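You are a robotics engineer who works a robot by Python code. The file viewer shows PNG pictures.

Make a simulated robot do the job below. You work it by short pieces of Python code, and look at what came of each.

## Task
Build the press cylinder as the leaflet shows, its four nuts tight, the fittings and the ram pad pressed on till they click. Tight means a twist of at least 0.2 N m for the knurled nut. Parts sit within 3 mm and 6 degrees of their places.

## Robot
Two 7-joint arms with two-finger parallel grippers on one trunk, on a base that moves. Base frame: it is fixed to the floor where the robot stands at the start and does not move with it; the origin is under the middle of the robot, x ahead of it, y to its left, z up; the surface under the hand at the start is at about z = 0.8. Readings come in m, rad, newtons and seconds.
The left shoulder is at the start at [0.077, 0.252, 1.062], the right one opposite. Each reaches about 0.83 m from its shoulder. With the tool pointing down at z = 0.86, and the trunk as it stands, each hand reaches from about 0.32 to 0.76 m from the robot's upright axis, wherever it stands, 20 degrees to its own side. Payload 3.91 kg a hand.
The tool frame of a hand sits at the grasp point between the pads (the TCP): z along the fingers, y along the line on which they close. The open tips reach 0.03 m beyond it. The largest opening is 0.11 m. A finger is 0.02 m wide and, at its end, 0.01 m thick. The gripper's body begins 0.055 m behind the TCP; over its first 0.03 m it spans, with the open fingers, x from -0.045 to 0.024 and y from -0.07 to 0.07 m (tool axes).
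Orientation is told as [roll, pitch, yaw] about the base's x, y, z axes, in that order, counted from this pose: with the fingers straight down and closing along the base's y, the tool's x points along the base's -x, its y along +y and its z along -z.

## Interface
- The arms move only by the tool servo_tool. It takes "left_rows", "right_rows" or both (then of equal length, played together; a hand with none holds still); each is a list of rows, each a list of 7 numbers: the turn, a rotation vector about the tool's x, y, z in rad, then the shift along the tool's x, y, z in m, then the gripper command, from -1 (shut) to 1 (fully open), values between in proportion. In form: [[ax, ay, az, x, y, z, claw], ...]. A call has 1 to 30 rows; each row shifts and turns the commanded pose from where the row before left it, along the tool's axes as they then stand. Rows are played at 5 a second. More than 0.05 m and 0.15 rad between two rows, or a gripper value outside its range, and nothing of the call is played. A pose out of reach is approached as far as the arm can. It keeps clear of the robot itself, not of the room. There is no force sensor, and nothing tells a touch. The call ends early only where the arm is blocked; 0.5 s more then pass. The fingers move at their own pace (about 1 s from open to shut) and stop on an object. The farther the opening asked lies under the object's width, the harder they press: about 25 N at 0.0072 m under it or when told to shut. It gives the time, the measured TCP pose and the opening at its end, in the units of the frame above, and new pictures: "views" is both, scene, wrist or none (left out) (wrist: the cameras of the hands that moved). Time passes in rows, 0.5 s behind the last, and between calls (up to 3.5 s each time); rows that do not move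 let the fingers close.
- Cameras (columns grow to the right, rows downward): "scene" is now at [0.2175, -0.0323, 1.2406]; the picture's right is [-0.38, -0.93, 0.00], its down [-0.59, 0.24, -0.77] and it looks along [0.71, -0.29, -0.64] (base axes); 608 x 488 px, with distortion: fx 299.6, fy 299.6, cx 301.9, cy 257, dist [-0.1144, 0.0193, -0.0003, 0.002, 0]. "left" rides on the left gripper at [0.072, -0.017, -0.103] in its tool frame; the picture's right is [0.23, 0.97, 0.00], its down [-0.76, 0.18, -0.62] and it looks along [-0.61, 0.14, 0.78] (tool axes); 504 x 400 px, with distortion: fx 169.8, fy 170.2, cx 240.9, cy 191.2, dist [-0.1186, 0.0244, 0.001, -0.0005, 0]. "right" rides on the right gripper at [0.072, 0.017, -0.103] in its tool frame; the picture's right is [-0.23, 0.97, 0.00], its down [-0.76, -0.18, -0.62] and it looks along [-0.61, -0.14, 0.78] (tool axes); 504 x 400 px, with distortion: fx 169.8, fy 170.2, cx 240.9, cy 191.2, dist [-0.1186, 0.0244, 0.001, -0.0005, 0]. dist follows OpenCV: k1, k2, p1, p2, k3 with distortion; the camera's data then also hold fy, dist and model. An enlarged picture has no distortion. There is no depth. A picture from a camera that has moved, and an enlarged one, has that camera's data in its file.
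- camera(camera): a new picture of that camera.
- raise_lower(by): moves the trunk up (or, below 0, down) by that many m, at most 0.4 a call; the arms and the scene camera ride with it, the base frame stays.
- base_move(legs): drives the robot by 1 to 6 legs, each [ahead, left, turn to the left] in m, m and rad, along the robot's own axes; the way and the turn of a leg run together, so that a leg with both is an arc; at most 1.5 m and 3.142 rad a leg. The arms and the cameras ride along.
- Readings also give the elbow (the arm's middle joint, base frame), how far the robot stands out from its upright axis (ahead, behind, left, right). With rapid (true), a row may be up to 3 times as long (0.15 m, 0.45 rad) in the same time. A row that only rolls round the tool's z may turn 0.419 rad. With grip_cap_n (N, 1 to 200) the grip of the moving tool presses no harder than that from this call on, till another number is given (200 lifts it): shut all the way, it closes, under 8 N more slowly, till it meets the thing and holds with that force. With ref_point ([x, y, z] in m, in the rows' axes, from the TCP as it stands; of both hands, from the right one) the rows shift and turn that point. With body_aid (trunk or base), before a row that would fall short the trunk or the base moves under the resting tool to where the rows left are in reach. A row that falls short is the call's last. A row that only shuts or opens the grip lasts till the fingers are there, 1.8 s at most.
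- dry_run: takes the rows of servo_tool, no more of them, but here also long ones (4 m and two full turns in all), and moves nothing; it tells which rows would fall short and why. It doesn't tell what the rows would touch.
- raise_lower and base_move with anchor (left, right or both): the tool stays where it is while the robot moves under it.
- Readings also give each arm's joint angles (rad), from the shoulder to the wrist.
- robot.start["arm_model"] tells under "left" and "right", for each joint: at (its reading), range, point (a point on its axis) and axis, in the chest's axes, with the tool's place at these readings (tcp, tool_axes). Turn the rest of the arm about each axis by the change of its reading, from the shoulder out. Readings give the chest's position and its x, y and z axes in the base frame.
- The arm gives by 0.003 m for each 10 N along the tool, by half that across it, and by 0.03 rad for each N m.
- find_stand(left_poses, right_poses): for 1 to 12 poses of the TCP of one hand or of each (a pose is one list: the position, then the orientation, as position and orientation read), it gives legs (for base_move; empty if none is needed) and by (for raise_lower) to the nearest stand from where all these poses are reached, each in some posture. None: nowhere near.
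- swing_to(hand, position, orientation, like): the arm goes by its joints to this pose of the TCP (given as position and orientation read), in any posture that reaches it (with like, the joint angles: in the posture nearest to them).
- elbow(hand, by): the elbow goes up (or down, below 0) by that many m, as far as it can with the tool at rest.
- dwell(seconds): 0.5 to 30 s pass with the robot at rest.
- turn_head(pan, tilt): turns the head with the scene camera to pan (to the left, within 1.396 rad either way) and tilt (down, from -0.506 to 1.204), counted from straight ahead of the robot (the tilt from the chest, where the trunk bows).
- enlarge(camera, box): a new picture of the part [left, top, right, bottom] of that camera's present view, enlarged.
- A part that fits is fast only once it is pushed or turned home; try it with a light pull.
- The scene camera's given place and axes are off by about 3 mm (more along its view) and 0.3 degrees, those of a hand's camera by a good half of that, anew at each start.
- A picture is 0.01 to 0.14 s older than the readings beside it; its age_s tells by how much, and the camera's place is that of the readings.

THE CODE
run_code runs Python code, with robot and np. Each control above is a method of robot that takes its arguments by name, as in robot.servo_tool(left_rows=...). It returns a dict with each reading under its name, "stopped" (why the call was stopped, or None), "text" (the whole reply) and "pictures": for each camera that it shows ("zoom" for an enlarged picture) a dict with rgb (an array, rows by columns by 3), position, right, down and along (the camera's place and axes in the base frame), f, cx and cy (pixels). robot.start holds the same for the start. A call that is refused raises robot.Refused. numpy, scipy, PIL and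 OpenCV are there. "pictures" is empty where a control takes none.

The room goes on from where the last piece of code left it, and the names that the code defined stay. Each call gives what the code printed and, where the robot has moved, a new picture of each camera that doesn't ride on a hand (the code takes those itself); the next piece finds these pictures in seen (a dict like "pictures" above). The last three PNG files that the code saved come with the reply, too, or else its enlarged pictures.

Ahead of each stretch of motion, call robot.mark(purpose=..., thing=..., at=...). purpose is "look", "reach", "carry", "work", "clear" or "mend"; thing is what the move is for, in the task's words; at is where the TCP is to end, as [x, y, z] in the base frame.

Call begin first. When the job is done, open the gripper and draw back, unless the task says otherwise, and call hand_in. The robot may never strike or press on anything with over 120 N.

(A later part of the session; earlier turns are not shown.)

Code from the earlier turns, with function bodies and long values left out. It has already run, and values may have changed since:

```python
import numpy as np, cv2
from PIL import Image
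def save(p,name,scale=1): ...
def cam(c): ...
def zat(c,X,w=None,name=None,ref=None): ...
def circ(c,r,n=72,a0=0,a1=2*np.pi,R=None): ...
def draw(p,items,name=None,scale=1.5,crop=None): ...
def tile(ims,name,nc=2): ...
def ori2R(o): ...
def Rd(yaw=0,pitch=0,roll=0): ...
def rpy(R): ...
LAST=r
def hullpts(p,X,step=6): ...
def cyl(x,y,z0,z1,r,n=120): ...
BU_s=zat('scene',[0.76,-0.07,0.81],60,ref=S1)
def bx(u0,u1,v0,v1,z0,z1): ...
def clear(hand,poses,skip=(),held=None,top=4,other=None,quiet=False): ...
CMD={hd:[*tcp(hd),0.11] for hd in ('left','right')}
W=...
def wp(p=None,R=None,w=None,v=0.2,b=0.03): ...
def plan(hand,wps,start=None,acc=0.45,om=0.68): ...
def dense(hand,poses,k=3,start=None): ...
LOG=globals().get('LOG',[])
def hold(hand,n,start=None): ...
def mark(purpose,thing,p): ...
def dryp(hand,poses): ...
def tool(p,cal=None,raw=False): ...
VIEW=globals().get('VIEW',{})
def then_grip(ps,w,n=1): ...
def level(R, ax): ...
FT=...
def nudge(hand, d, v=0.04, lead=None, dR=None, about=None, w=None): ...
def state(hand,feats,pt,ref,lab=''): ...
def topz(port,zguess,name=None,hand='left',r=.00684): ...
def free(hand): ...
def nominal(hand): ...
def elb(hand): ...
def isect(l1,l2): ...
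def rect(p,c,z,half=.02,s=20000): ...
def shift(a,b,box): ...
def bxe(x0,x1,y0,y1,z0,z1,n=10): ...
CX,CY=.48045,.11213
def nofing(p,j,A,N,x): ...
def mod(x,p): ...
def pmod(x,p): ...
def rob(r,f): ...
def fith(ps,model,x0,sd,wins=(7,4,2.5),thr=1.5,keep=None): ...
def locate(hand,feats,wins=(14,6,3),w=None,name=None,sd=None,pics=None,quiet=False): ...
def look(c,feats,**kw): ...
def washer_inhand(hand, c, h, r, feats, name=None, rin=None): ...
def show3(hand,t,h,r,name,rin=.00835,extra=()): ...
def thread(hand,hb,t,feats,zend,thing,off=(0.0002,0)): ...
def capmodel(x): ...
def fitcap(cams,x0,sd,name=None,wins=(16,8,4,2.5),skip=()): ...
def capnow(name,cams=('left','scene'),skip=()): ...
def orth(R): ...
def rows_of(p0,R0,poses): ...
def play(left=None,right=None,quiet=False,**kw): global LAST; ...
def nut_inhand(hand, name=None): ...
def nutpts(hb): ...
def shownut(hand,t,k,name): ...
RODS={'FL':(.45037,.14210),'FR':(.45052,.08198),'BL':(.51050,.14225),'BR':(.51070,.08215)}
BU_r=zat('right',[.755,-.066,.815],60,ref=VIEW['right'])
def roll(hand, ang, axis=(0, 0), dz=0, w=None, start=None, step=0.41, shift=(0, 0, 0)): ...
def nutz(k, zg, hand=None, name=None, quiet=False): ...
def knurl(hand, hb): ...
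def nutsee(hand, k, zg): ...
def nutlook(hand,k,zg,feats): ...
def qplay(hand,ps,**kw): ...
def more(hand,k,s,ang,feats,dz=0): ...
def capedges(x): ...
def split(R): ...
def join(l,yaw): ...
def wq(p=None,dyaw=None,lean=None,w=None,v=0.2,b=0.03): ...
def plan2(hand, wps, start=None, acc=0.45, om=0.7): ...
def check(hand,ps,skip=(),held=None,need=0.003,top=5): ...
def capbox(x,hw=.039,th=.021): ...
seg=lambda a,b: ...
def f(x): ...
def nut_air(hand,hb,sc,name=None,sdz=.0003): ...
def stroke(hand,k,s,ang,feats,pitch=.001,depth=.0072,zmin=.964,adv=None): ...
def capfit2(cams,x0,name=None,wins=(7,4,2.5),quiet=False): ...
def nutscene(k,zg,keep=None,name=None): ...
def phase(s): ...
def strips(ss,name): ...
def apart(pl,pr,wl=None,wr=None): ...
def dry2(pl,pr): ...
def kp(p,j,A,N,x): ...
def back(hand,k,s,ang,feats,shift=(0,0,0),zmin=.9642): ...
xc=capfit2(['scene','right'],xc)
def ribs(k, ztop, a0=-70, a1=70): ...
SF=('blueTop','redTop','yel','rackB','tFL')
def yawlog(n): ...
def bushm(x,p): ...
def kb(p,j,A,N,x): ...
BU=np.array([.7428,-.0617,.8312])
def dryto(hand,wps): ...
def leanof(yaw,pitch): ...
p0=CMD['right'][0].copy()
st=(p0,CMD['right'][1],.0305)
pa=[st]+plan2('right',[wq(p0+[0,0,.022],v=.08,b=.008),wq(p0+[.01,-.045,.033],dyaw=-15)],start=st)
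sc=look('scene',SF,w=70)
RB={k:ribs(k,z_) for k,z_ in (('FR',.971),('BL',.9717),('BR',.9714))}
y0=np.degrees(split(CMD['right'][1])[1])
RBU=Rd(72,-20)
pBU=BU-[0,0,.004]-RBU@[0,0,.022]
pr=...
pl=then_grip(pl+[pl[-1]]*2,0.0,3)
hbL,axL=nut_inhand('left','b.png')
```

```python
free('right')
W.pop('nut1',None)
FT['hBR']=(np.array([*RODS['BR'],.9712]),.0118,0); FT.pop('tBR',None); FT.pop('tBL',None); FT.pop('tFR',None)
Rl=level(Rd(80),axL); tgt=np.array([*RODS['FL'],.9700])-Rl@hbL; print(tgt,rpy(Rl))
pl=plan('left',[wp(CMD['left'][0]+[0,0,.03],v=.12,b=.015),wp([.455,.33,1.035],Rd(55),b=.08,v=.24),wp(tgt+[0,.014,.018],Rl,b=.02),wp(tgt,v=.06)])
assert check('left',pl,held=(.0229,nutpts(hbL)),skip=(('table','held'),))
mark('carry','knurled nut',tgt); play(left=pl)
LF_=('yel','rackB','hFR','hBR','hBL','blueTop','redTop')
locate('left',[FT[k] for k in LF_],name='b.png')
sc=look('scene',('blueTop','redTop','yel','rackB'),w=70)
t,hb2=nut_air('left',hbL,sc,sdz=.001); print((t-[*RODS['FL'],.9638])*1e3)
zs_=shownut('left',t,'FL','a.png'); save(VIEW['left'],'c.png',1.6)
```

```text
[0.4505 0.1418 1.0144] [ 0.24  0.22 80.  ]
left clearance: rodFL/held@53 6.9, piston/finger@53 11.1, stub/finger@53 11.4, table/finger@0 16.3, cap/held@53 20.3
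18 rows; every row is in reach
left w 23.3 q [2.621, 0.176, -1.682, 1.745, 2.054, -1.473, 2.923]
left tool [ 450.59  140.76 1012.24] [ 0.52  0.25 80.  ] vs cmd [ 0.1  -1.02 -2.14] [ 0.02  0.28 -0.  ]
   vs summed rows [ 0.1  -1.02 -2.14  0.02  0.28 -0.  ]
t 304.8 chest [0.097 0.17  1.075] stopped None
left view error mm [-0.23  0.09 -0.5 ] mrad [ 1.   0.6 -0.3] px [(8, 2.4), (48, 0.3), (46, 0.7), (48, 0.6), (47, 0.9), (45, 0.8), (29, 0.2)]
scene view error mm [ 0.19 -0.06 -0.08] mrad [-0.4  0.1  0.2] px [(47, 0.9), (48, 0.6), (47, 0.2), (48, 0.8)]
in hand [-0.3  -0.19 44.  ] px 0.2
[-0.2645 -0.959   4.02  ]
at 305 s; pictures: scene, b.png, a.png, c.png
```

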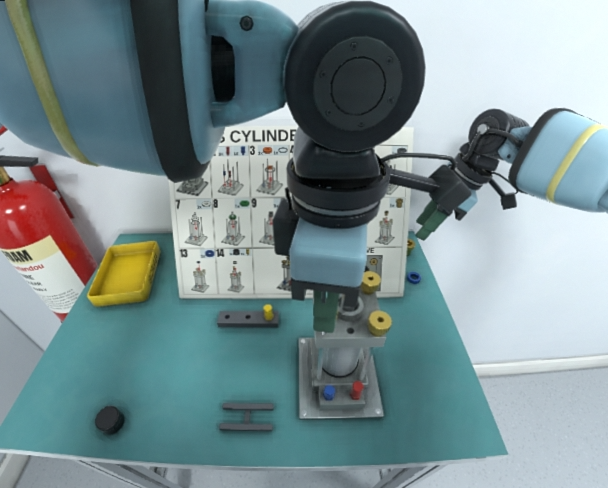

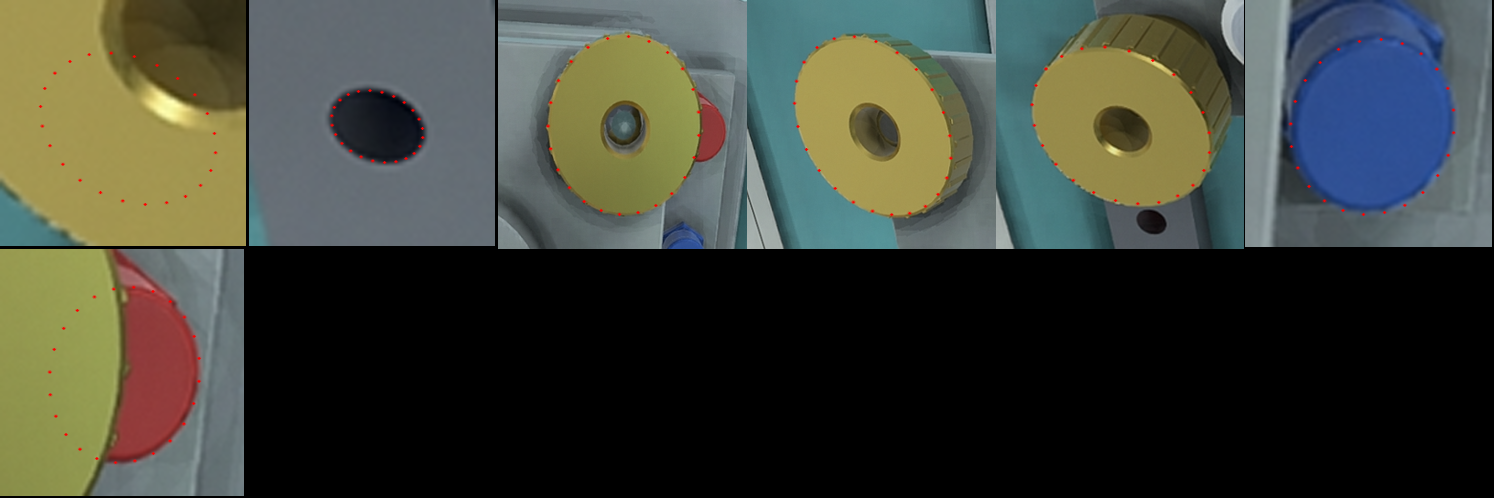

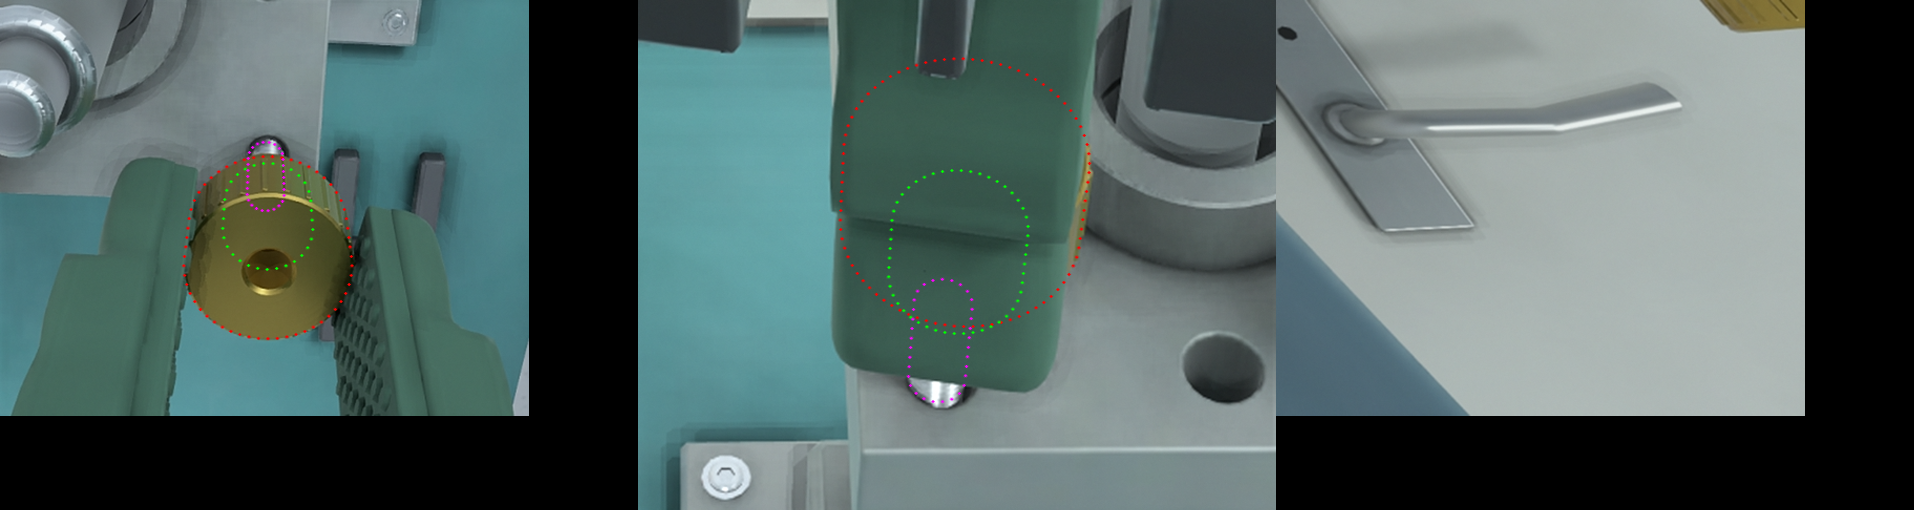

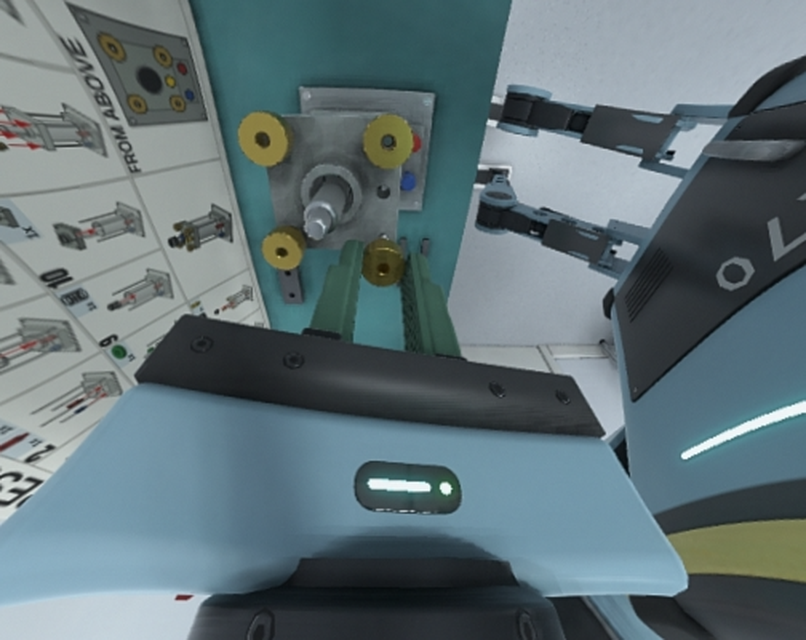

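```python
hbL=hb2; e=t-[*RODS['FL'],.9638]
d=np.array([-e[0],-e[1]*.9,-e[2]-.0096])
mark('carry','knurled nut',tool(VIEW['left'])[0]+d)
play(left=nudge('left',d,lead=.2,v=.025))
LF_=('rackB','hFR','hBR','hBL','blueTop','redTop')
locate('left',[FT[k] for k in LF_]); sc=look('scene',('blueTop','redTop','yel','rackB'),w=70)
t2,hb3=nut_air('left',hbL,sc,sdz=.001); e=t2-[*RODS['FL'],.9638]; print(e*1e3)
zs_=shownut('left',t2,'FL','a.png')
sL=nutlook('left','FL',t2[2]+.0208,LF_); hist=[sL]
assert e[2]<-.008 and np.hypot(*e[:2])<.0008
ps=roll('left',5.7,axis=hb3[:2],dz=-.001)
assert check('left',ps,skip=('rodFL',),held=(.0228,None),need=.0015)
mark('work','knurled nut',sL['tool']+[0,0,-.001]); qplay('left',ps)
sL=nutlook('left','FL',sL['ztop']-.0009,LF_); hist.append(sL)
locate('left',[FT[k] for k in LF_],name='b.png')
```

```text
left w 23.3 q [2.601, 0.183, -1.696, 1.768, 2.032, -1.449, 2.932]
left tool [450.44 142.77 997.38] [ 0.62  0.41 80.02] vs cmd [-0.31  0.13 -3.38] [-0.12  0.41  0.02]
   vs summed rows [-0.31  0.13 -3.38 -0.12  0.41  0.02]
t 305.8 chest [0.096 0.169 1.075] stopped None
left view error mm [ 0.02 -0.47  0.75] mrad [ 0.4  0.1 -0.8] px [(48, 0.3), (46, 0.9), (48, 0.9), (46, 0.9), (46, 0.8), (25, 0.4)]
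scene view error mm [ 0.2  -0.01 -0.11] mrad [-0.3  0.1  0.3] px [(48, 0.7), (48, 0.6), (46, 0.2), (48, 0.7)]
in hand [-0.01 -0.18 43.92] px 0.26
[-0.2086  0.0257 -9.5634]
FL: nut 4.72 mm over its seat, knurl phase 4.5 (0.6), tool off rod [-0.2  0.1], tips 6.8 under its top at z 968.2, yaw 80.0 lag -0.03, w 23.3, j7 2.932, px 0.41
left clearance: piston/finger@31 6.0, capboss/finger@32 8.7, stub/finger@31 8.9, cap/finger@44 19.9, nutBL/finger@19 23.9
15 rows; every row is in reach
FL: nut 3.86 mm over its seat, knurl phase 4.3 (0.5), tool off rod [-0.13  0.07], tips 7.0 under its top at z 967.2, yaw 113.5 lag 0.06, w 23.3, j7 -2.658, px 0.18
left view error mm [-0.03  1.1   0.77] mrad [ 0.9  0.  -0.3] px [(48, 0.4), (48, 0.8), (45, 0.8), (47, 0.7), (15, 1.8), (14, 2.0)]
at 309 s; pictures: scene, a.png, b.png
```

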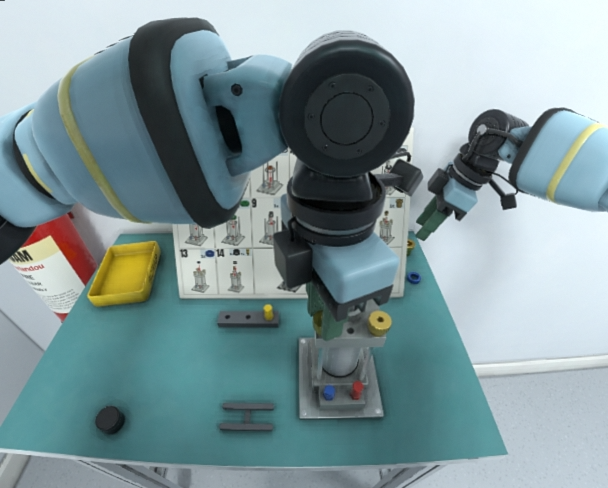

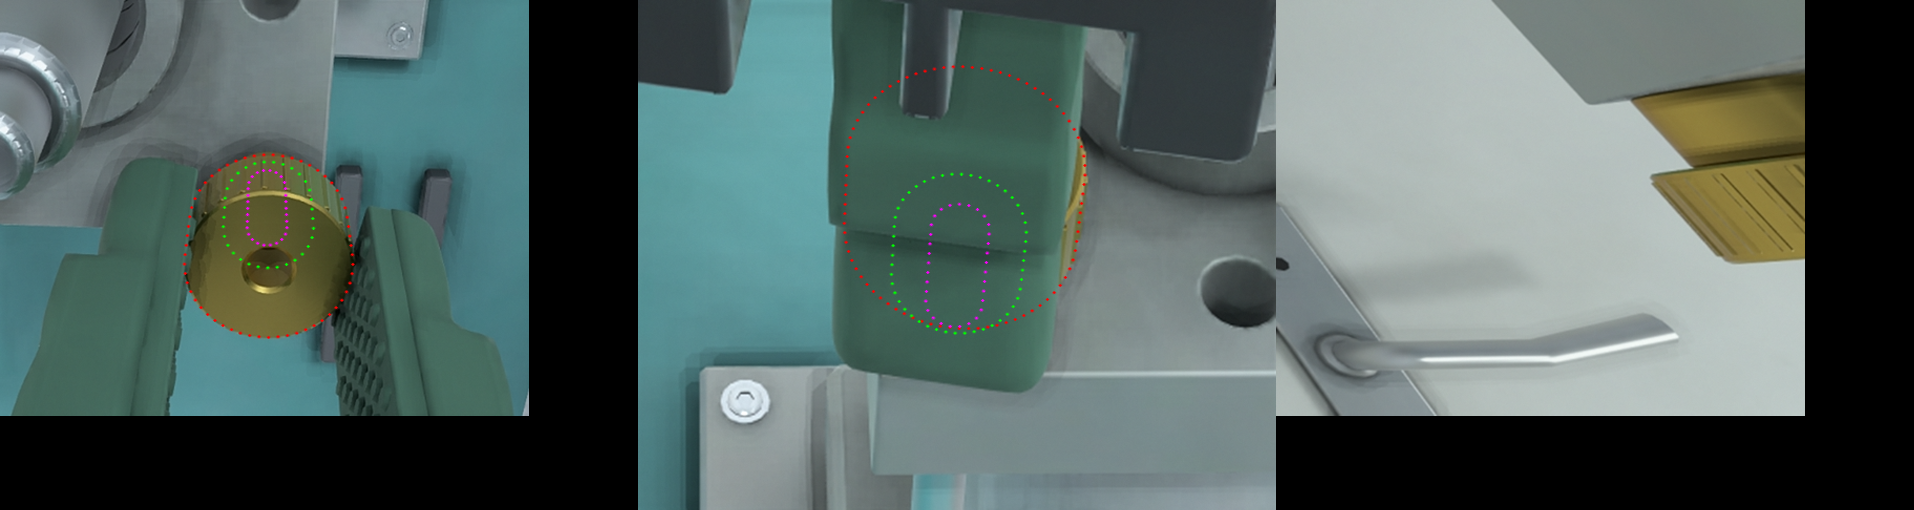

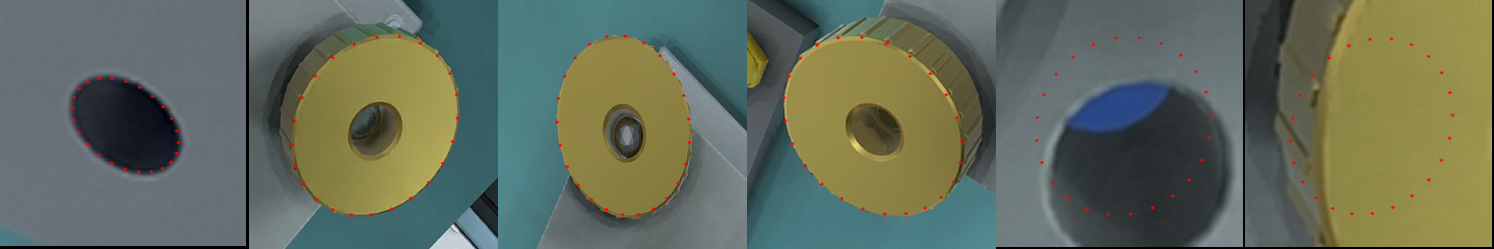

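```python
LF_=('rackB','hFR','hBR','hBL')
for i in range(3):
    s1=back('left','FL',sL,5.7,LF_+('blueTop',))
    assert np.linalg.norm(s1['off'])<.002 and abs(s1['px'])<1
    h0=sL['h']; sL=stroke('left','FL',s1,5.7,LF_,zmin=.9638); hist+=[s1,sL]
    if h0-sL['h']<.5: break
strips(hist,'a.png')
sc=look('scene',('blueTop','redTop','yel','rackB'),w=70)
xc=capfit2(['scene','left'],xc)
a=nutscene('FL',.9715,keep=lambda p,j,A,N,x:N[:,0]<-0.15); Image.fromarray(a).save('b.png')
```

```text
FL: nut 4.06 mm over its seat, knurl phase 2.1 (0.3), tool off rod [0.19 0.28], tips 5.8 under its top at z 968.5, yaw 80.1 lag 0.08, w 30.2, j7 2.822, px 0.21
FL: nut 3.19 mm over its seat, knurl phase 1.1 (0.4), tool off rod [-0.23  0.53], tips 7.8 under its top at z 965.7, yaw 113.4 lag -0.01, w 22.8, j7 -2.651, px 0.16
FL: nut 3.31 mm over its seat, knurl phase -1.7 (0.7), tool off rod [-0.87  0.13], tips 8.7 under its top at z 964.9, yaw 80.3 lag 0.34, w 30.7, j7 2.834, px 0.17
FL: nut 2.35 mm over its seat, knurl phase -6.4 (0.4), tool off rod [-0.14  0.33], tips 7.6 under its top at z 965.0, yaw 113.3 lag -0.15, w 22.5, j7 -2.655, px 0.15
FL: nut 2.30 mm over its seat, knurl phase 4.9 (0.4), tool off rod [1.04 0.1 ], tips 7.4 under its top at z 965.2, yaw 80.1 lag 0.07, w 30.6, j7 2.829, px 0.26
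FL: nut 1.28 mm over its seat, knurl phase 6.0 (0.3), tool off rod [-0.11 -0.07], tips 7.3 under its top at z 964.3, yaw 113.4 lag 0.03, w 22.5, j7 -2.653, px 0.22
phases [(-4.1, 0.59), (-4.3, 0.55), (-6.0, 0.53), (-7.5, 0.53), (4.0, 0.47), (-0.7, 0.44), (-4.3, 0.54), (-3.2, 0.53)]
scene view error mm [ 0.19 -0.04 -0.12] mrad [-0.3  0.1  0.2] px [(47, 0.8), (48, 0.6), (47, 0.3), (48, 0.8)]
cap centre [  0.06  -0.46 949.46] tilt deg [ 0.27 -0.23  0.34] px 0.4 top at rods {'FL': np.float64(949.48), 'FR': np.float64(949.2), 'BL': np.float64(949.72), 'BR': np.float64(949.44)}
FL scene: h 1.36 off [ 0.   -0.02] px 0.38
at 333 s; pictures: scene, a.png, b.png
```

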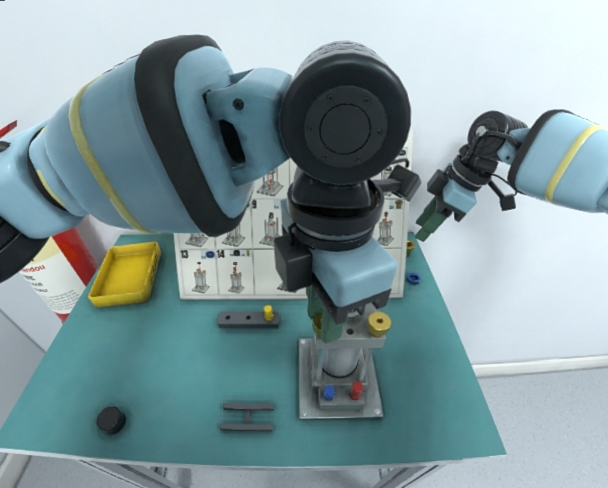

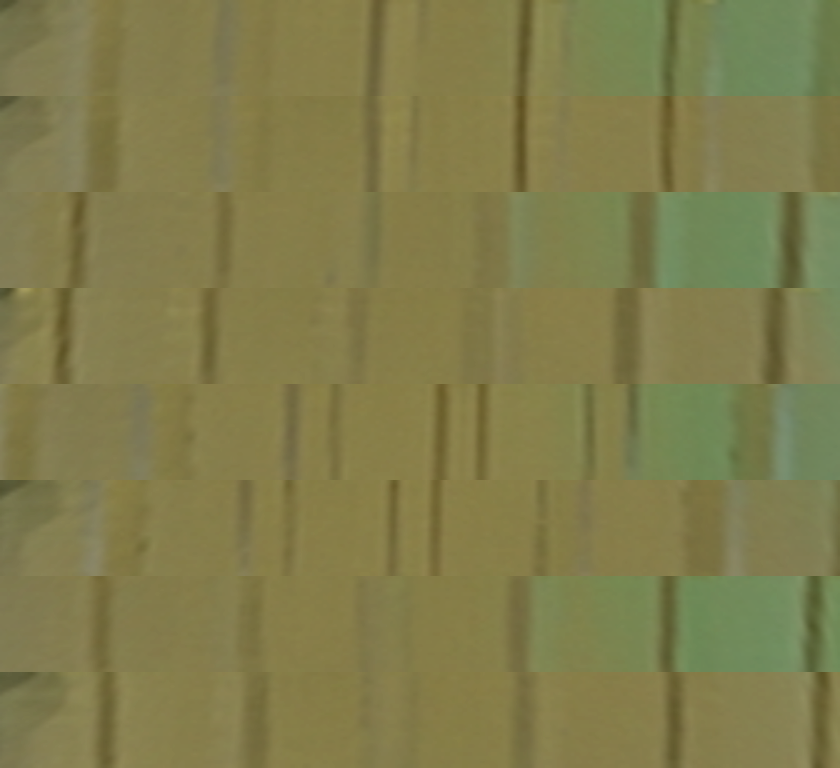

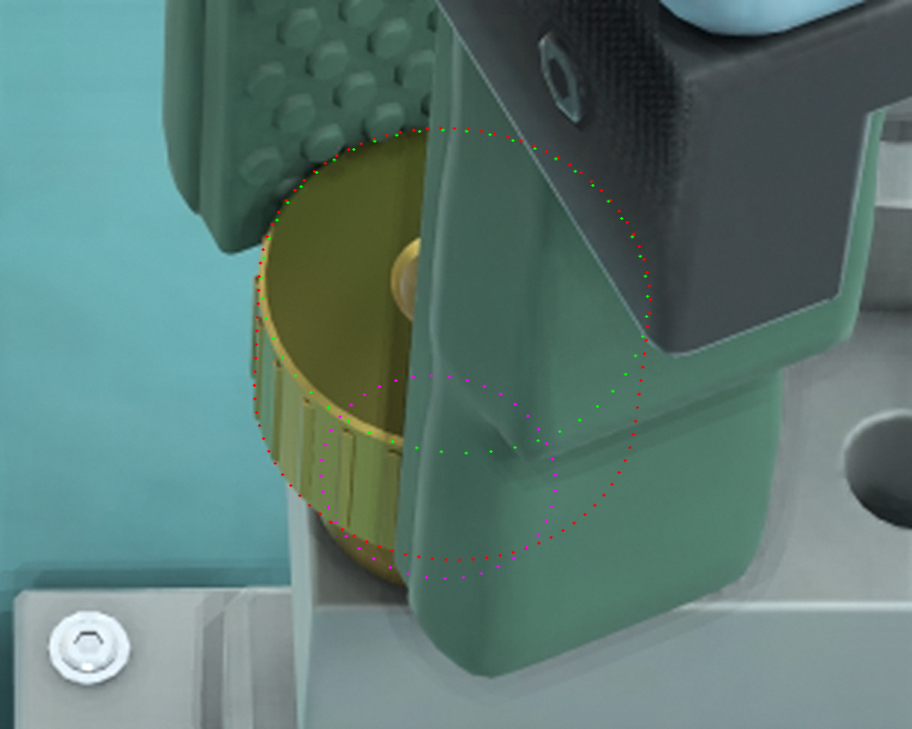

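```python
s0=sL; s1=back('left','FL',sL,5.7,LF_+('blueTop',))
assert np.linalg.norm(s1['off'])<.002 and abs(s1['px'])<1
sL=stroke('left','FL',s1,4.35,LF_+('yel',),zmin=.9638,adv=.0004)
SF=('blueTop','redTop','yel','rackB')
sc=look('scene',SF,w=70); r0=ribs('FL',.9713); a=nutscene('FL',.9713,keep=lambda p,j,A,N,x:np.abs(N[:,1])>0.5); s2=sL
sL=more('left','FL',sL,np.radians(11),LF_+('yel',))
sc=look('scene',SF,w=70); r1=ribs('FL',.9713)
tile([r0,r1,ribs('FR',.971),RB['FR']],'a.png',1); strips([s0,s1,s2,sL],'b.png'); Image.fromarray(a).save('c.png')
print(rpy(ori2R(LOG[-2][1]['left_orientation'])),rpy(ori2R(LAST['left_orientation'])),rpy(CMD['left'][1]))
```

```text
FL: nut 1.29 mm over its seat, knurl phase 2.9 (0.5), tool off rod [-0.33  0.39], tips 7.9 under its top at z 963.6, yaw 80.3 lag 0.29, w 30.5, j7 2.834, px 0.18
FL: nut -0.54 mm over its seat, knurl phase -2.0 (0.8), tool off rod [ 0.11 -0.07], tips 4.8 under its top at z 965.0, yaw -169.2 lag 0.02, w 22.9, j7 -1.312, px 0.99
scene view error mm [ 0.19 -0.01 -0.09] mrad [-0.3  0.1  0.3] px [(46, 0.7), (48, 0.7), (46, 0.1), (48, 0.8)]
FL scene: h 1.0 off [ 0.01 -0.08] px 0.41
FL: nut 0.98 mm over its seat, knurl phase 5.8 (0.4), tool off rod [ 0.5 -0.1], tips 6.3 under its top at z 964.9, yaw -179.8 lag 0.41, w 22.7, j7 -1.496, px 0.17
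scene view error mm [ 0.16 -0.01 -0.06] mrad [-0.2  0.1  0.3] px [(46, 0.8), (48, 0.6), (46, 0.2), (48, 0.8)]
phases [(-3.2, 0.53), (-6.2, 0.46), (3.5, 0.46), (-3.2, 0.53)]
[  -0.17   -0.34 -169.18] [   0.06   -0.34 -179.9 ] [  0.18  -0.27 179.76]
at 342 s; pictures: scene, a.png, b.png, c.png
```

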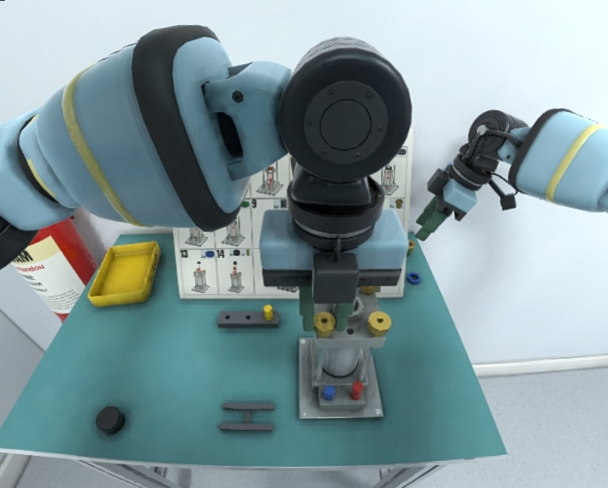

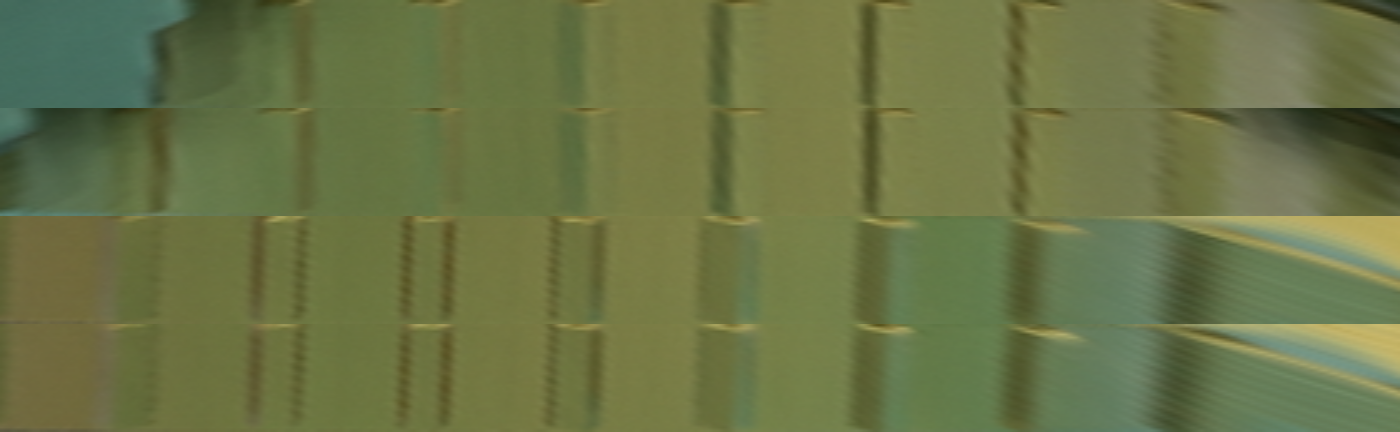

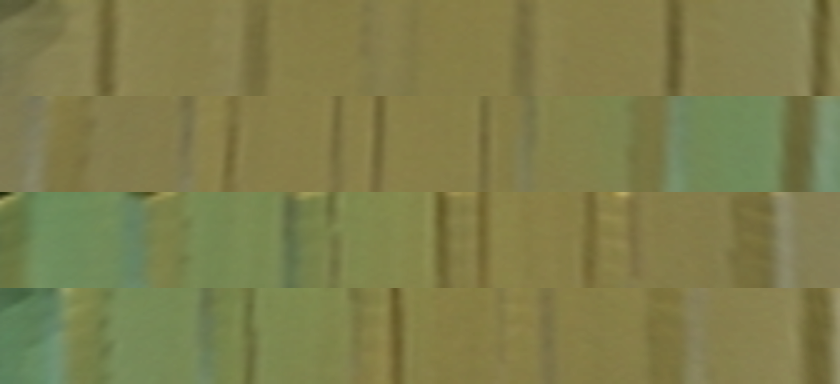

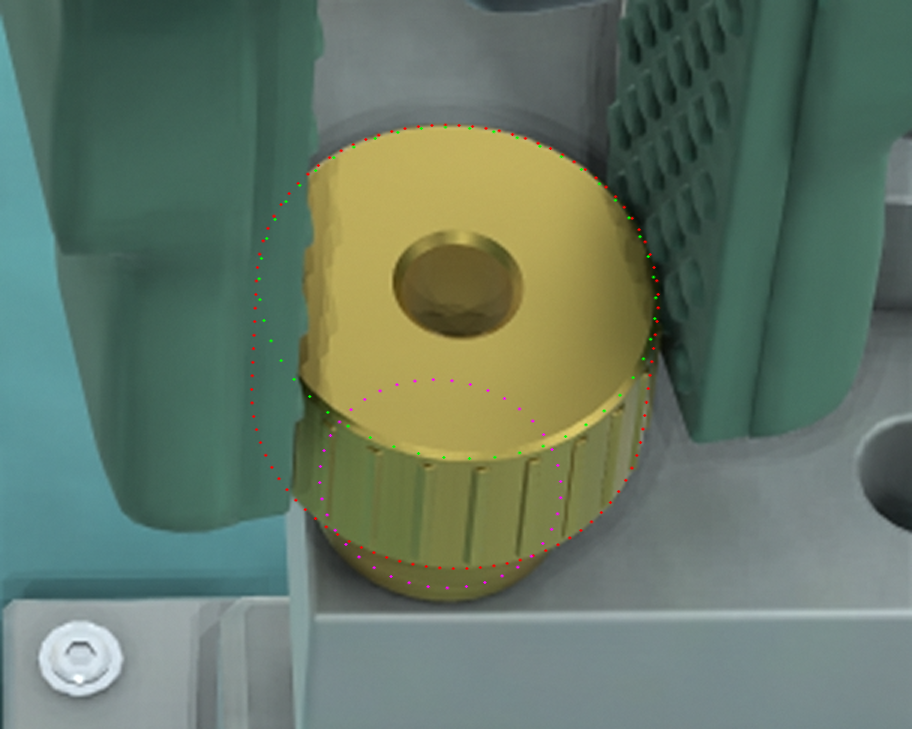

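```python
W['nutFL']=('c',*RODS['FL'],.959,.9715,.012); FT['hFL']=(np.array([*RODS['FL'],.9712]),.0118,0); FT.pop('tFL',None)
def hop(hand,s,k,ztip=.9645,w=.033,dyaw=0,via=None,up=.0145):
    p,R,_=CMD[hand]; o=s['tool']; off=p-o; st=(p,R,w); tg=np.array([*RODS[k],ztip+.03])+off*[.6,.6,.7]
    ws=[wq(p+[0,0,up],v=.07,b=.004)]+([wq(via,dyaw=dyaw/2,v=.1,b=.02)] if via is not None else [])+[wq(tg+[0,0,up],dyaw=dyaw,v=.12,b=.004),wq(tg,v=.05)]
    return [st]+plan2(hand,ws,start=st)
ps=hop('left',sL,'FR')
assert check('left',ps,need=.002)
mark('reach','knurled nut',ps[-1][0]); qplay('left',ps)
LF3=('rackB','hFL','hBR','hBL','blueTop','redTop','yel')
s1=nutlook('left','FR',.971,('hFL','hBR','hBL'))
sc=look('scene',SF,w=70); r0=ribs('FR',.971)
save(zat('scene',[CX,CY,.96],110,ref=sc),'a.png',1.6); save(VIEW['left'],'b.png',1.6); save(s1['pic'],'c.png',1.3)
```

```text
left clearance: nutFL/finger@0 -3.9, rodFL/finger@0 4.1, nutFR/finger@21 4.3, capboss/finger@23 5.9, piston/finger@2 11.8
8 rows; every row is in reach
Traceback (most recent call last):
  File "code140", line 7, in <module>
    assert check('left',ps,need=.002)
           ~~~~~^^^^^^^^^^^^^^^^^^^^^
AssertionError
at 342 s; pictures: scene
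```

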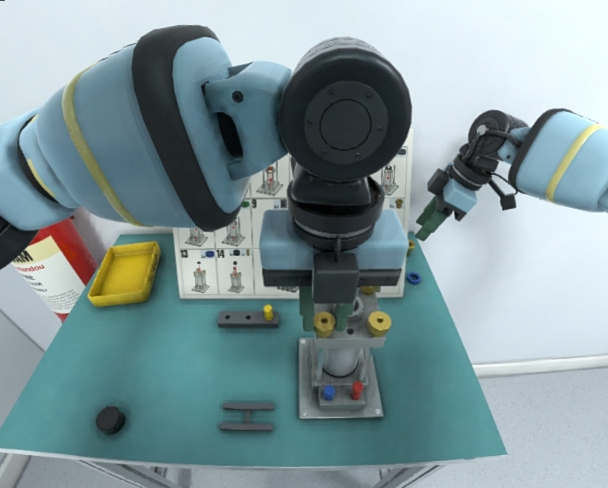

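```python
def smooth(ps,start,tau=.12,k=5):
    P=np.array([start[0]]+[q[0] for q in ps]+[ps[-1][0]]*3); out=[]; x=P[0].copy()
    for i in range(len(P)-1):
        for t in np.linspace(0,1,k+1)[1:]:
            x=x+(P[i]+(P[i+1]-P[i])*t-x)*(1-np.exp(-.2/k/tau)); j=min(i,len(ps)-1); out.append((x.copy(),ps[j][1],ps[j][2]))
    return out
ps=hop('left',sL,'FR',up=.018)
c=clear('left',smooth(ps[1:],ps[0])); print(len(ps),dryp('left',ps)); assert c[0][1][0]>.003
mark('reach','knurled nut',ps[-1][0]); qplay('left',ps)
s1=nutlook('left','FR',.971,('hFL','hBR','hBL'))
sc=look('scene',SF,w=70); r0=ribs('FR',.971)
save(zat('scene',[CX,CY,.96],110,ref=sc),'a.png',1.6); save(VIEW['left'],'b.png',1.6); save(s1['pic'],'c.png',1.3)
```

```text
left clearance: nutFL/finger@0 4.1, nutFR/finger@54 4.3, capboss/finger@54 5.9, piston/finger@0 11.8
9 every row is in reach
FR: nut 0.68 mm over its seat, knurl phase 5.0 (0.2), tool off rod [-0.44  0.34], tips 8.4 under its top at z 962.5, yaw 179.9 lag 0.15, w 32.7, j7 -1.506, px 0.24
scene view error mm [ 0.19 -0.01 -0.1 ] mrad [-0.3  0.1  0.3] px [(48, 0.9), (48, 0.5), (47, 0.2), (48, 0.8)]
at 344 s; pictures: scene, a.png, b.png, c.png
```

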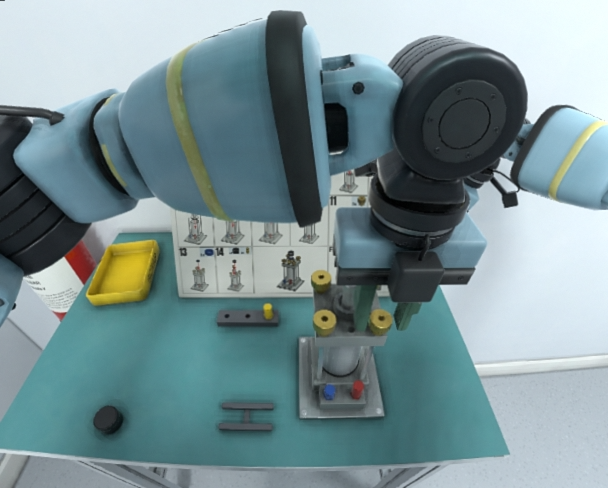

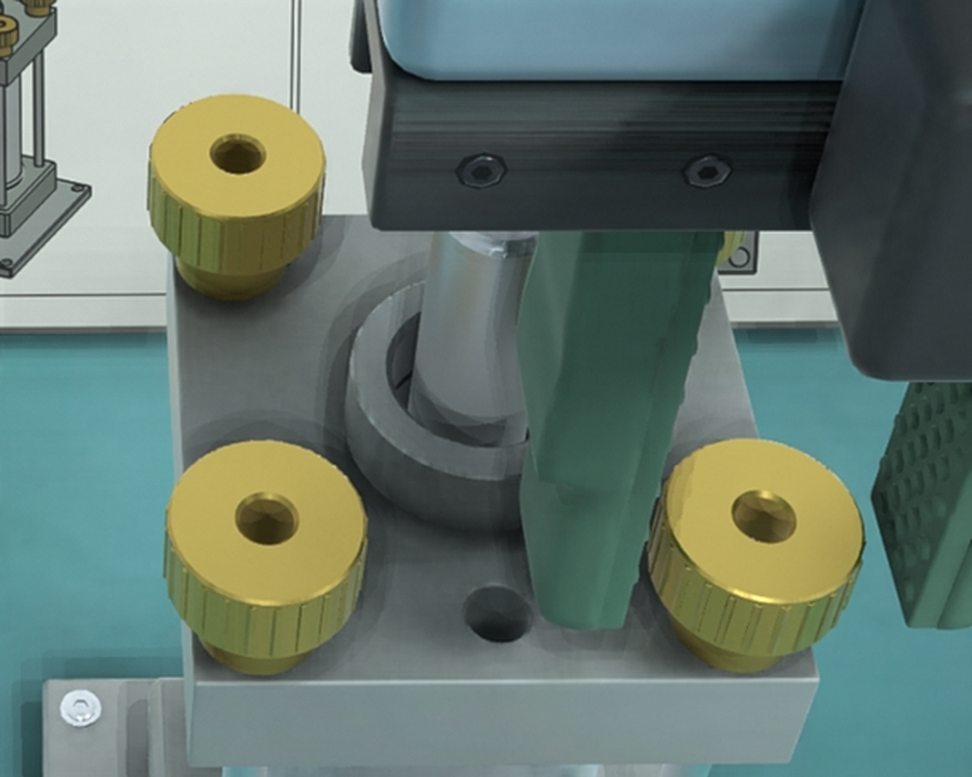

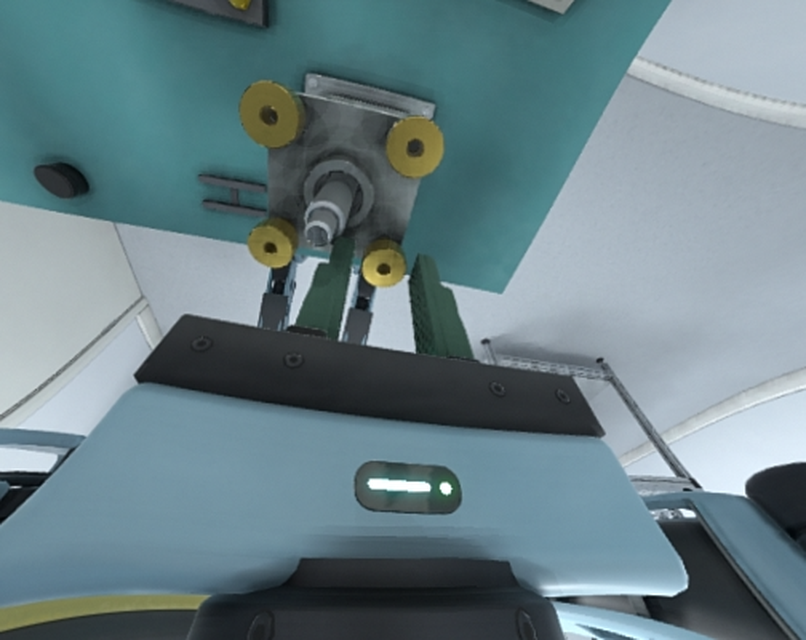

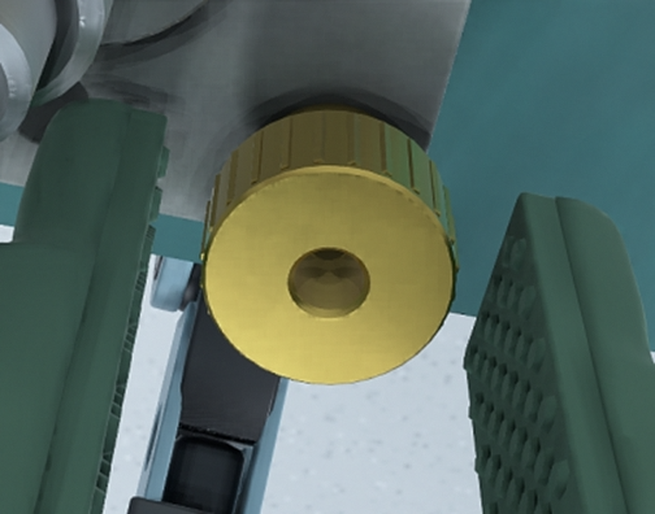

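```python
sL=stroke('left','FR',s1,np.radians(26),('hFL','hBR','hBL'),zmin=.963,adv=0,depth=.009)
sc=look('scene',SF,w=70); r1=ribs('FR',.971)
tile([RB['FR'],r0,r1,ribs('BL',.9717),RB['BL']],'a.png',1)
print(rpy(ori2R(LAST['left_orientation'])),rpy(CMD['left'][1]))
strips([s1,sL],'b.png')
```

```text
FR: nut 2.39 mm over its seat, knurl phase 1.6 (0.8), tool off rod [-0.15  0.02], tips 10.4 under its top at z 962.3, yaw 153.8 lag 0.07, w 23.3, j7 -1.953, px 1.06
scene view error mm [ 0.17 -0.02 -0.09] mrad [-0.3  0.1  0.2] px [(48, 0.7), (48, 0.6), (46, 0.2), (48, 0.8)]
[ -0.06  -0.46 153.8 ] [  0.28  -0.17 153.76]
phases [(-3.6, 0.52), (7.3, 0.58)]
at 347 s; pictures: scene, a.png, b.png
```

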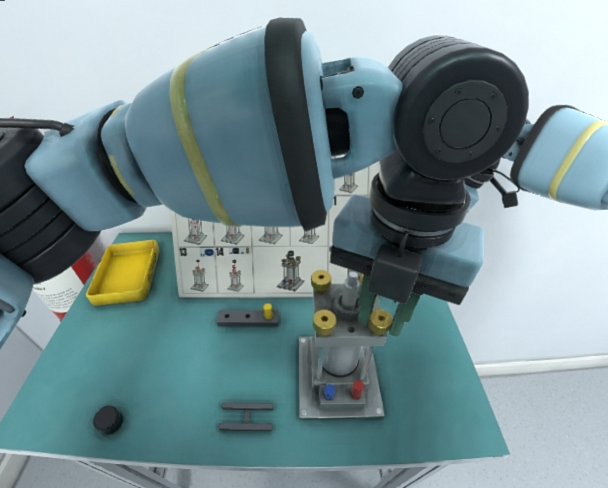

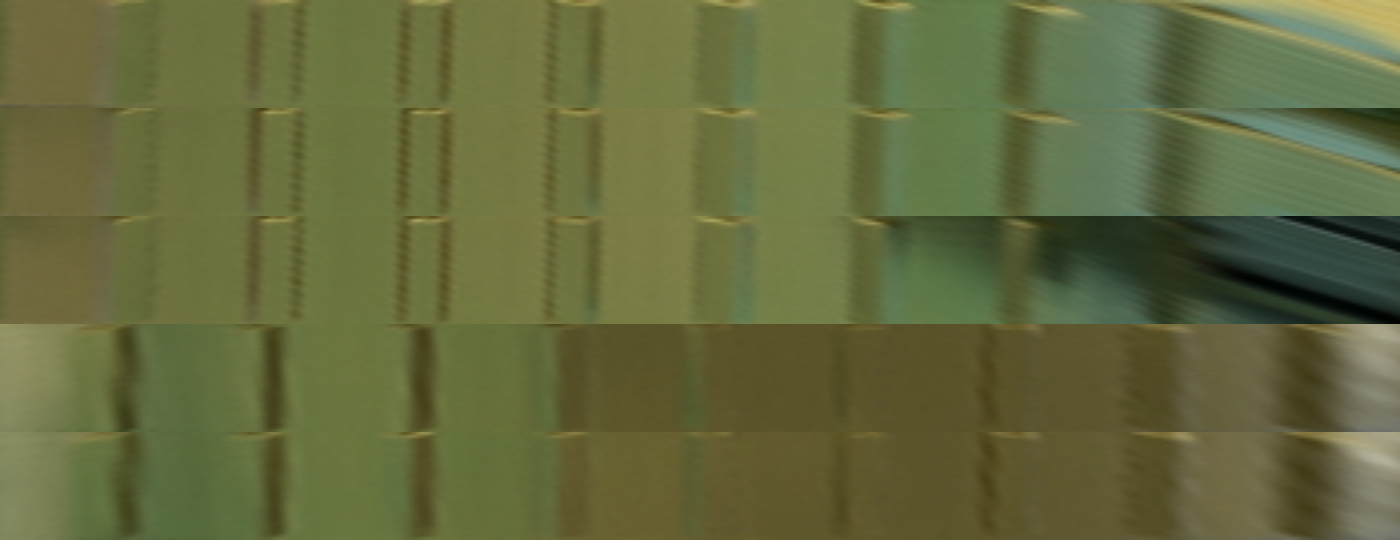

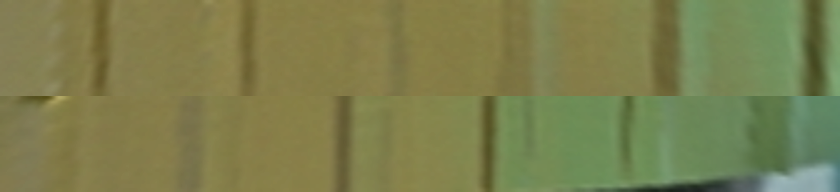

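```python
VIEW['right']=cam('right'); o,R=tool(VIEW['right']); print(o,rpy(R),CMD['right'][0])
locate('right',[FT[k] for k in ('wiper','yel')],name='b.png')
o,R=tool(VIEW['right']); print(o,rpy(R))
zb=zat('right',BU-[0,0,.012],84,ref=VIEW['right'])
def bushm(x,p): return [cyl(x[0],x[1],x[2]-x[4]+.0003,x[2]-.0003,x[3]),cyl(x[0],x[1],.8012,x[2]-x[4],x[5])]
xb2,D,m=fith([zb,BU_r,BU_s],bushm,[*BU,.0149,.008,.011],[.003,.003,.003,.002,.002,.001],wins=(16,10,6,3,2),keep=kb); print(np.round(xb2*1e3,2),m)
xb3,D,m=fith([zb],bushm,xb2,[.003,.003,.002,.0002,.0005,.0003],wins=(10,6,3,2),keep=kb); print(np.round(xb3*1e3,2),m)
draw(zb,[hullpts(zb,X)[0] for X in bushm(xb3,zb)]+[circ([xb3[0],xb3[1],xb3[2]-.0008],.0083,30)],'a.png',2)
save(zat('scene',[.66,.04,.89],70,ref=sc),'c.png',1.5)
```

```text
[ 0.7345 -0.0855  0.8966] [  0.08 -19.93  71.87] [ 0.7347 -0.0867  0.8996]
right view error mm [ 0.64 -0.1   0.25] mrad [ 0.8 -0.3  0.1] px [(48, 0.3), (48, 0.4)]
[ 0.7352 -0.0855  0.8969] [  0.08 -19.97  71.88]
[746.2  -62.79 828.88  14.94   8.19  11.14] 0.47806097592115293
[745.65 -63.88 830.12  14.82   8.03  11.01] 0.21220157941775142
at 352 s; pictures: b.png, a.png, c.png
```

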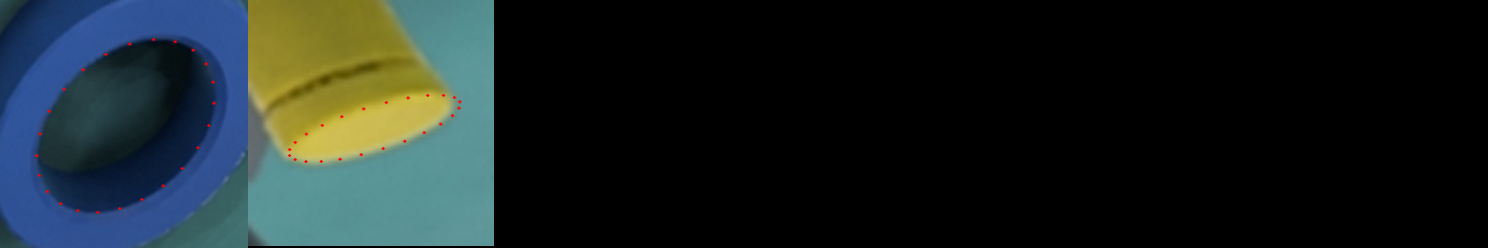

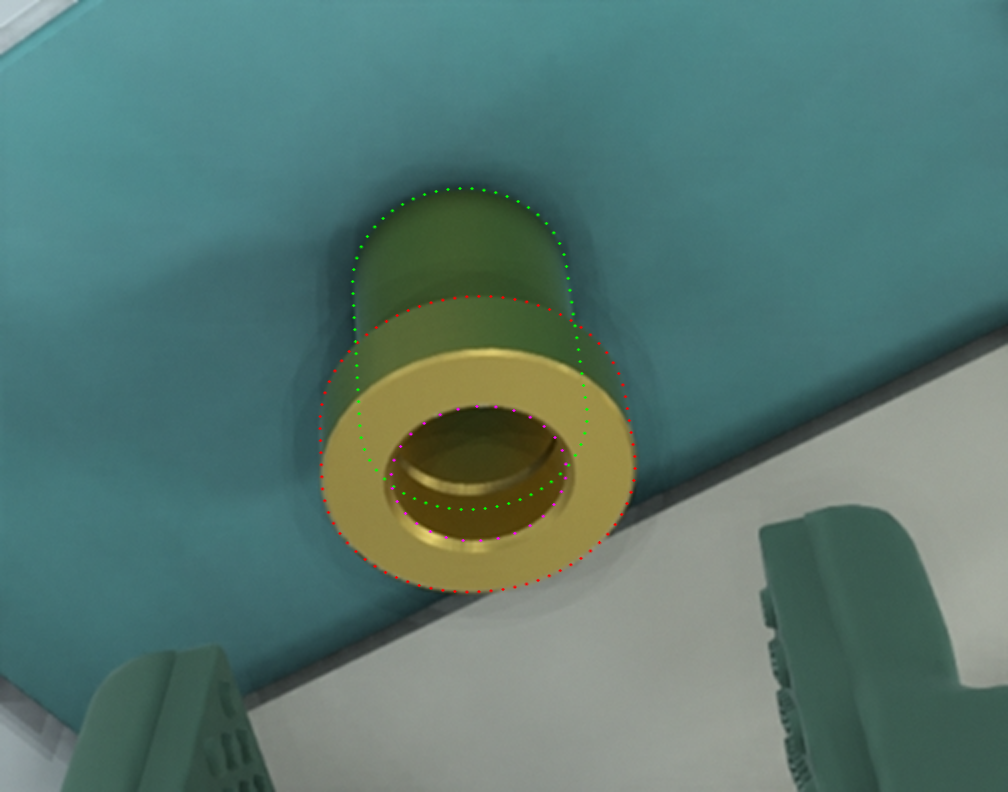

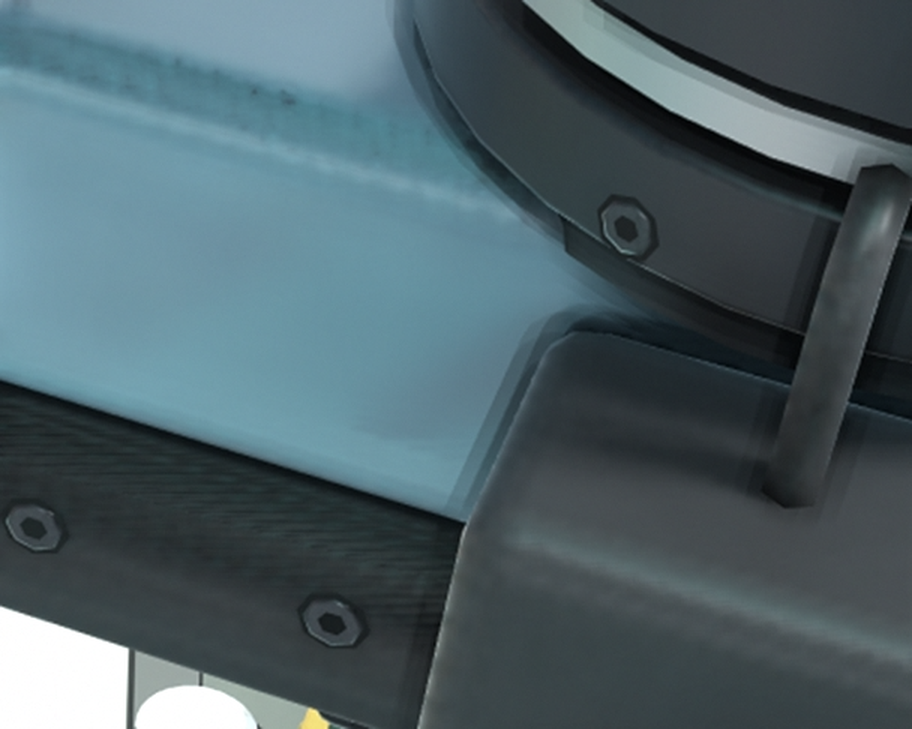

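```python
BU=np.array([.7457,-.0637,.8301]); W['bush']=('c',BU[0],BU[1],.8002,.8301,.015)
p0=CMD['left'][0].copy(); st=(p0,CMD['left'][1],.0315)
pa=[st]+plan2('left',[wq(p0+[0,0,.022],v=.08,b=.008),wq(p0+[-.022,.03,.032],dyaw=20)],start=st)
c=clear('left',smooth(pa[1:],pa[0])); assert c[0][1][0]>.002
mark('clear','knurled nut',pa[-1][0]); play(left=pa,quiet=True)
nominal('left'); y0=np.degrees(split(CMD['left'][1])[1]); print(y0)
PAD=np.array([.391,.434])
pl=plan2('left',[wq([.40,.33,1.02],dyaw=180-y0,w=.044,b=.08,lean=[0,0]),wq([*PAD,.90])])
o,R=tool(VIEW['right']); off=CMD['right'][0]-o; print(off)
RBU=CMD['right'][1]; pBU=BU-[0,0,.0068]-RBU@[0,0,.03]+off*.7
pr=plan('right',[wp(pBU-RBU@[0,0,.022],v=.1,b=.008),wp(pBU,v=.05)])
assert check('left',pl,need=.008) and check('right',pr,skip=('bush',),need=.008); clear('right',dense('right',pr))
pr=hold('right',len(pl)-len(pr))+pr
mark('reach','bush',pBU); play(left=pl,right=pr)
def bush_fit(hand,x0,sd,name=None,extra=()):
    z=zat(hand,x0-[0,0,.012],100,ref=VIEW[hand])
    mod=lambda x,p:[cyl(x[0],x[1],x[2]-.0077,x[2]-.0003,.01485),cyl(x[0],x[1],x[2]-.0289,x[2]-.008,.011)]
    def kp(p,j,A,N,x):
        if j==0: return np.abs(N[:,1])>0.45 if p['cam']!='scene' else np.abs(N[:,0])>.5
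        Hh=hullpts(p,mod(x,p)[0])[0].astype(np.float32); return np.array([cv2.pointPolygonTest(Hh,(float(a[0]),float(a[1])),True)<-3 for a in A])
    ps=[z]+list(extra)
    x,D,m=fith(ps,mod,x0,sd,wins=(16,8,4,2.5),keep=kp); o,R=tool(VIEW[hand])
    print('bush top',np.round(x*1e3,2),'in hand',np.round((x-o)@R*1e3,2),'px',round(m,2),'tip centre below top',round((x[2]-(o+R@[0,0,.03])[2])*1e3,2))
    if name: tile([draw(p,[hullpts(p,X)[0] for X in mod(x,p)],scale=1.5) for p in ps],name,2)
    return x,(x-o)@R
locate('right',[FT[k] for k in ('wiper','yel')])
xb,hbB=bush_fit('right',BU,[.002,.002,.0007],'a.png'); save(VIEW['right'],'b.png',1.6)
```

```text
left clearance: piston/finger@0 2.3, nutFR/finger@0 3.5, stub/finger@0 5.2, capboss/finger@0 5.2
173.80938565522703
[-0.0005 -0.0012  0.0026]
left clearance: nutFL/finger@3 25.8, nutFR/finger@0 26.9, rodFL/finger@1 34.3, rodFR/finger@0 36.5, piston/finger@0 37.2
12 rows; every row is in reach
right clearance: table/finger@14 21.8, leaflet/rail@14 25.1, wall/rail@14 29.8, wiper/finger@14 36.3
5 rows; every row is in reach
right clearance: bush/finger@14 4.9, table/finger@14 21.8, leaflet/rail@14 25.1, wall/rail@14 29.8
left w 44.1 q [2.126, 1.19, -1.442, 2.45, 1.662, -1.653, -1.869]
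left tool [390.99 434.49 899.61] [ -0.09  -0.03 179.9 ] vs cmd [-0.01  0.49 -0.39] [ 0.09  0.03 -0.1 ]
   vs summed rows [-0.84  1.56 -0.49  0.15  0.08 -0.05]
right w 39.5 q [2.187, 0.447, -1.84, 0.799, -1.07, 1.232, 2.136]
right tool [742.25 -73.71 850.22] [  0.16 -19.84  71.9 ] vs cmd [ 0.07  0.61 -3.11] [-0.11  0.19 -0.04]
   vs summed rows [ 0.33  0.72 -4.   -0.11  0.21  0.04]
t 357.3 chest [0.098 0.17  1.07 ] stopped None
right view error mm [ 0.34 -0.15  0.27] mrad [1.  0.2 0.1] px [(48, 0.2), (46, 0.3)]
bush top [745.81 -63.75 829.63] in hand [-2.79 -0.03 23.28] px 0.17 tip centre below top 7.27
at 357 s; pictures: scene, a.png, b.png
```

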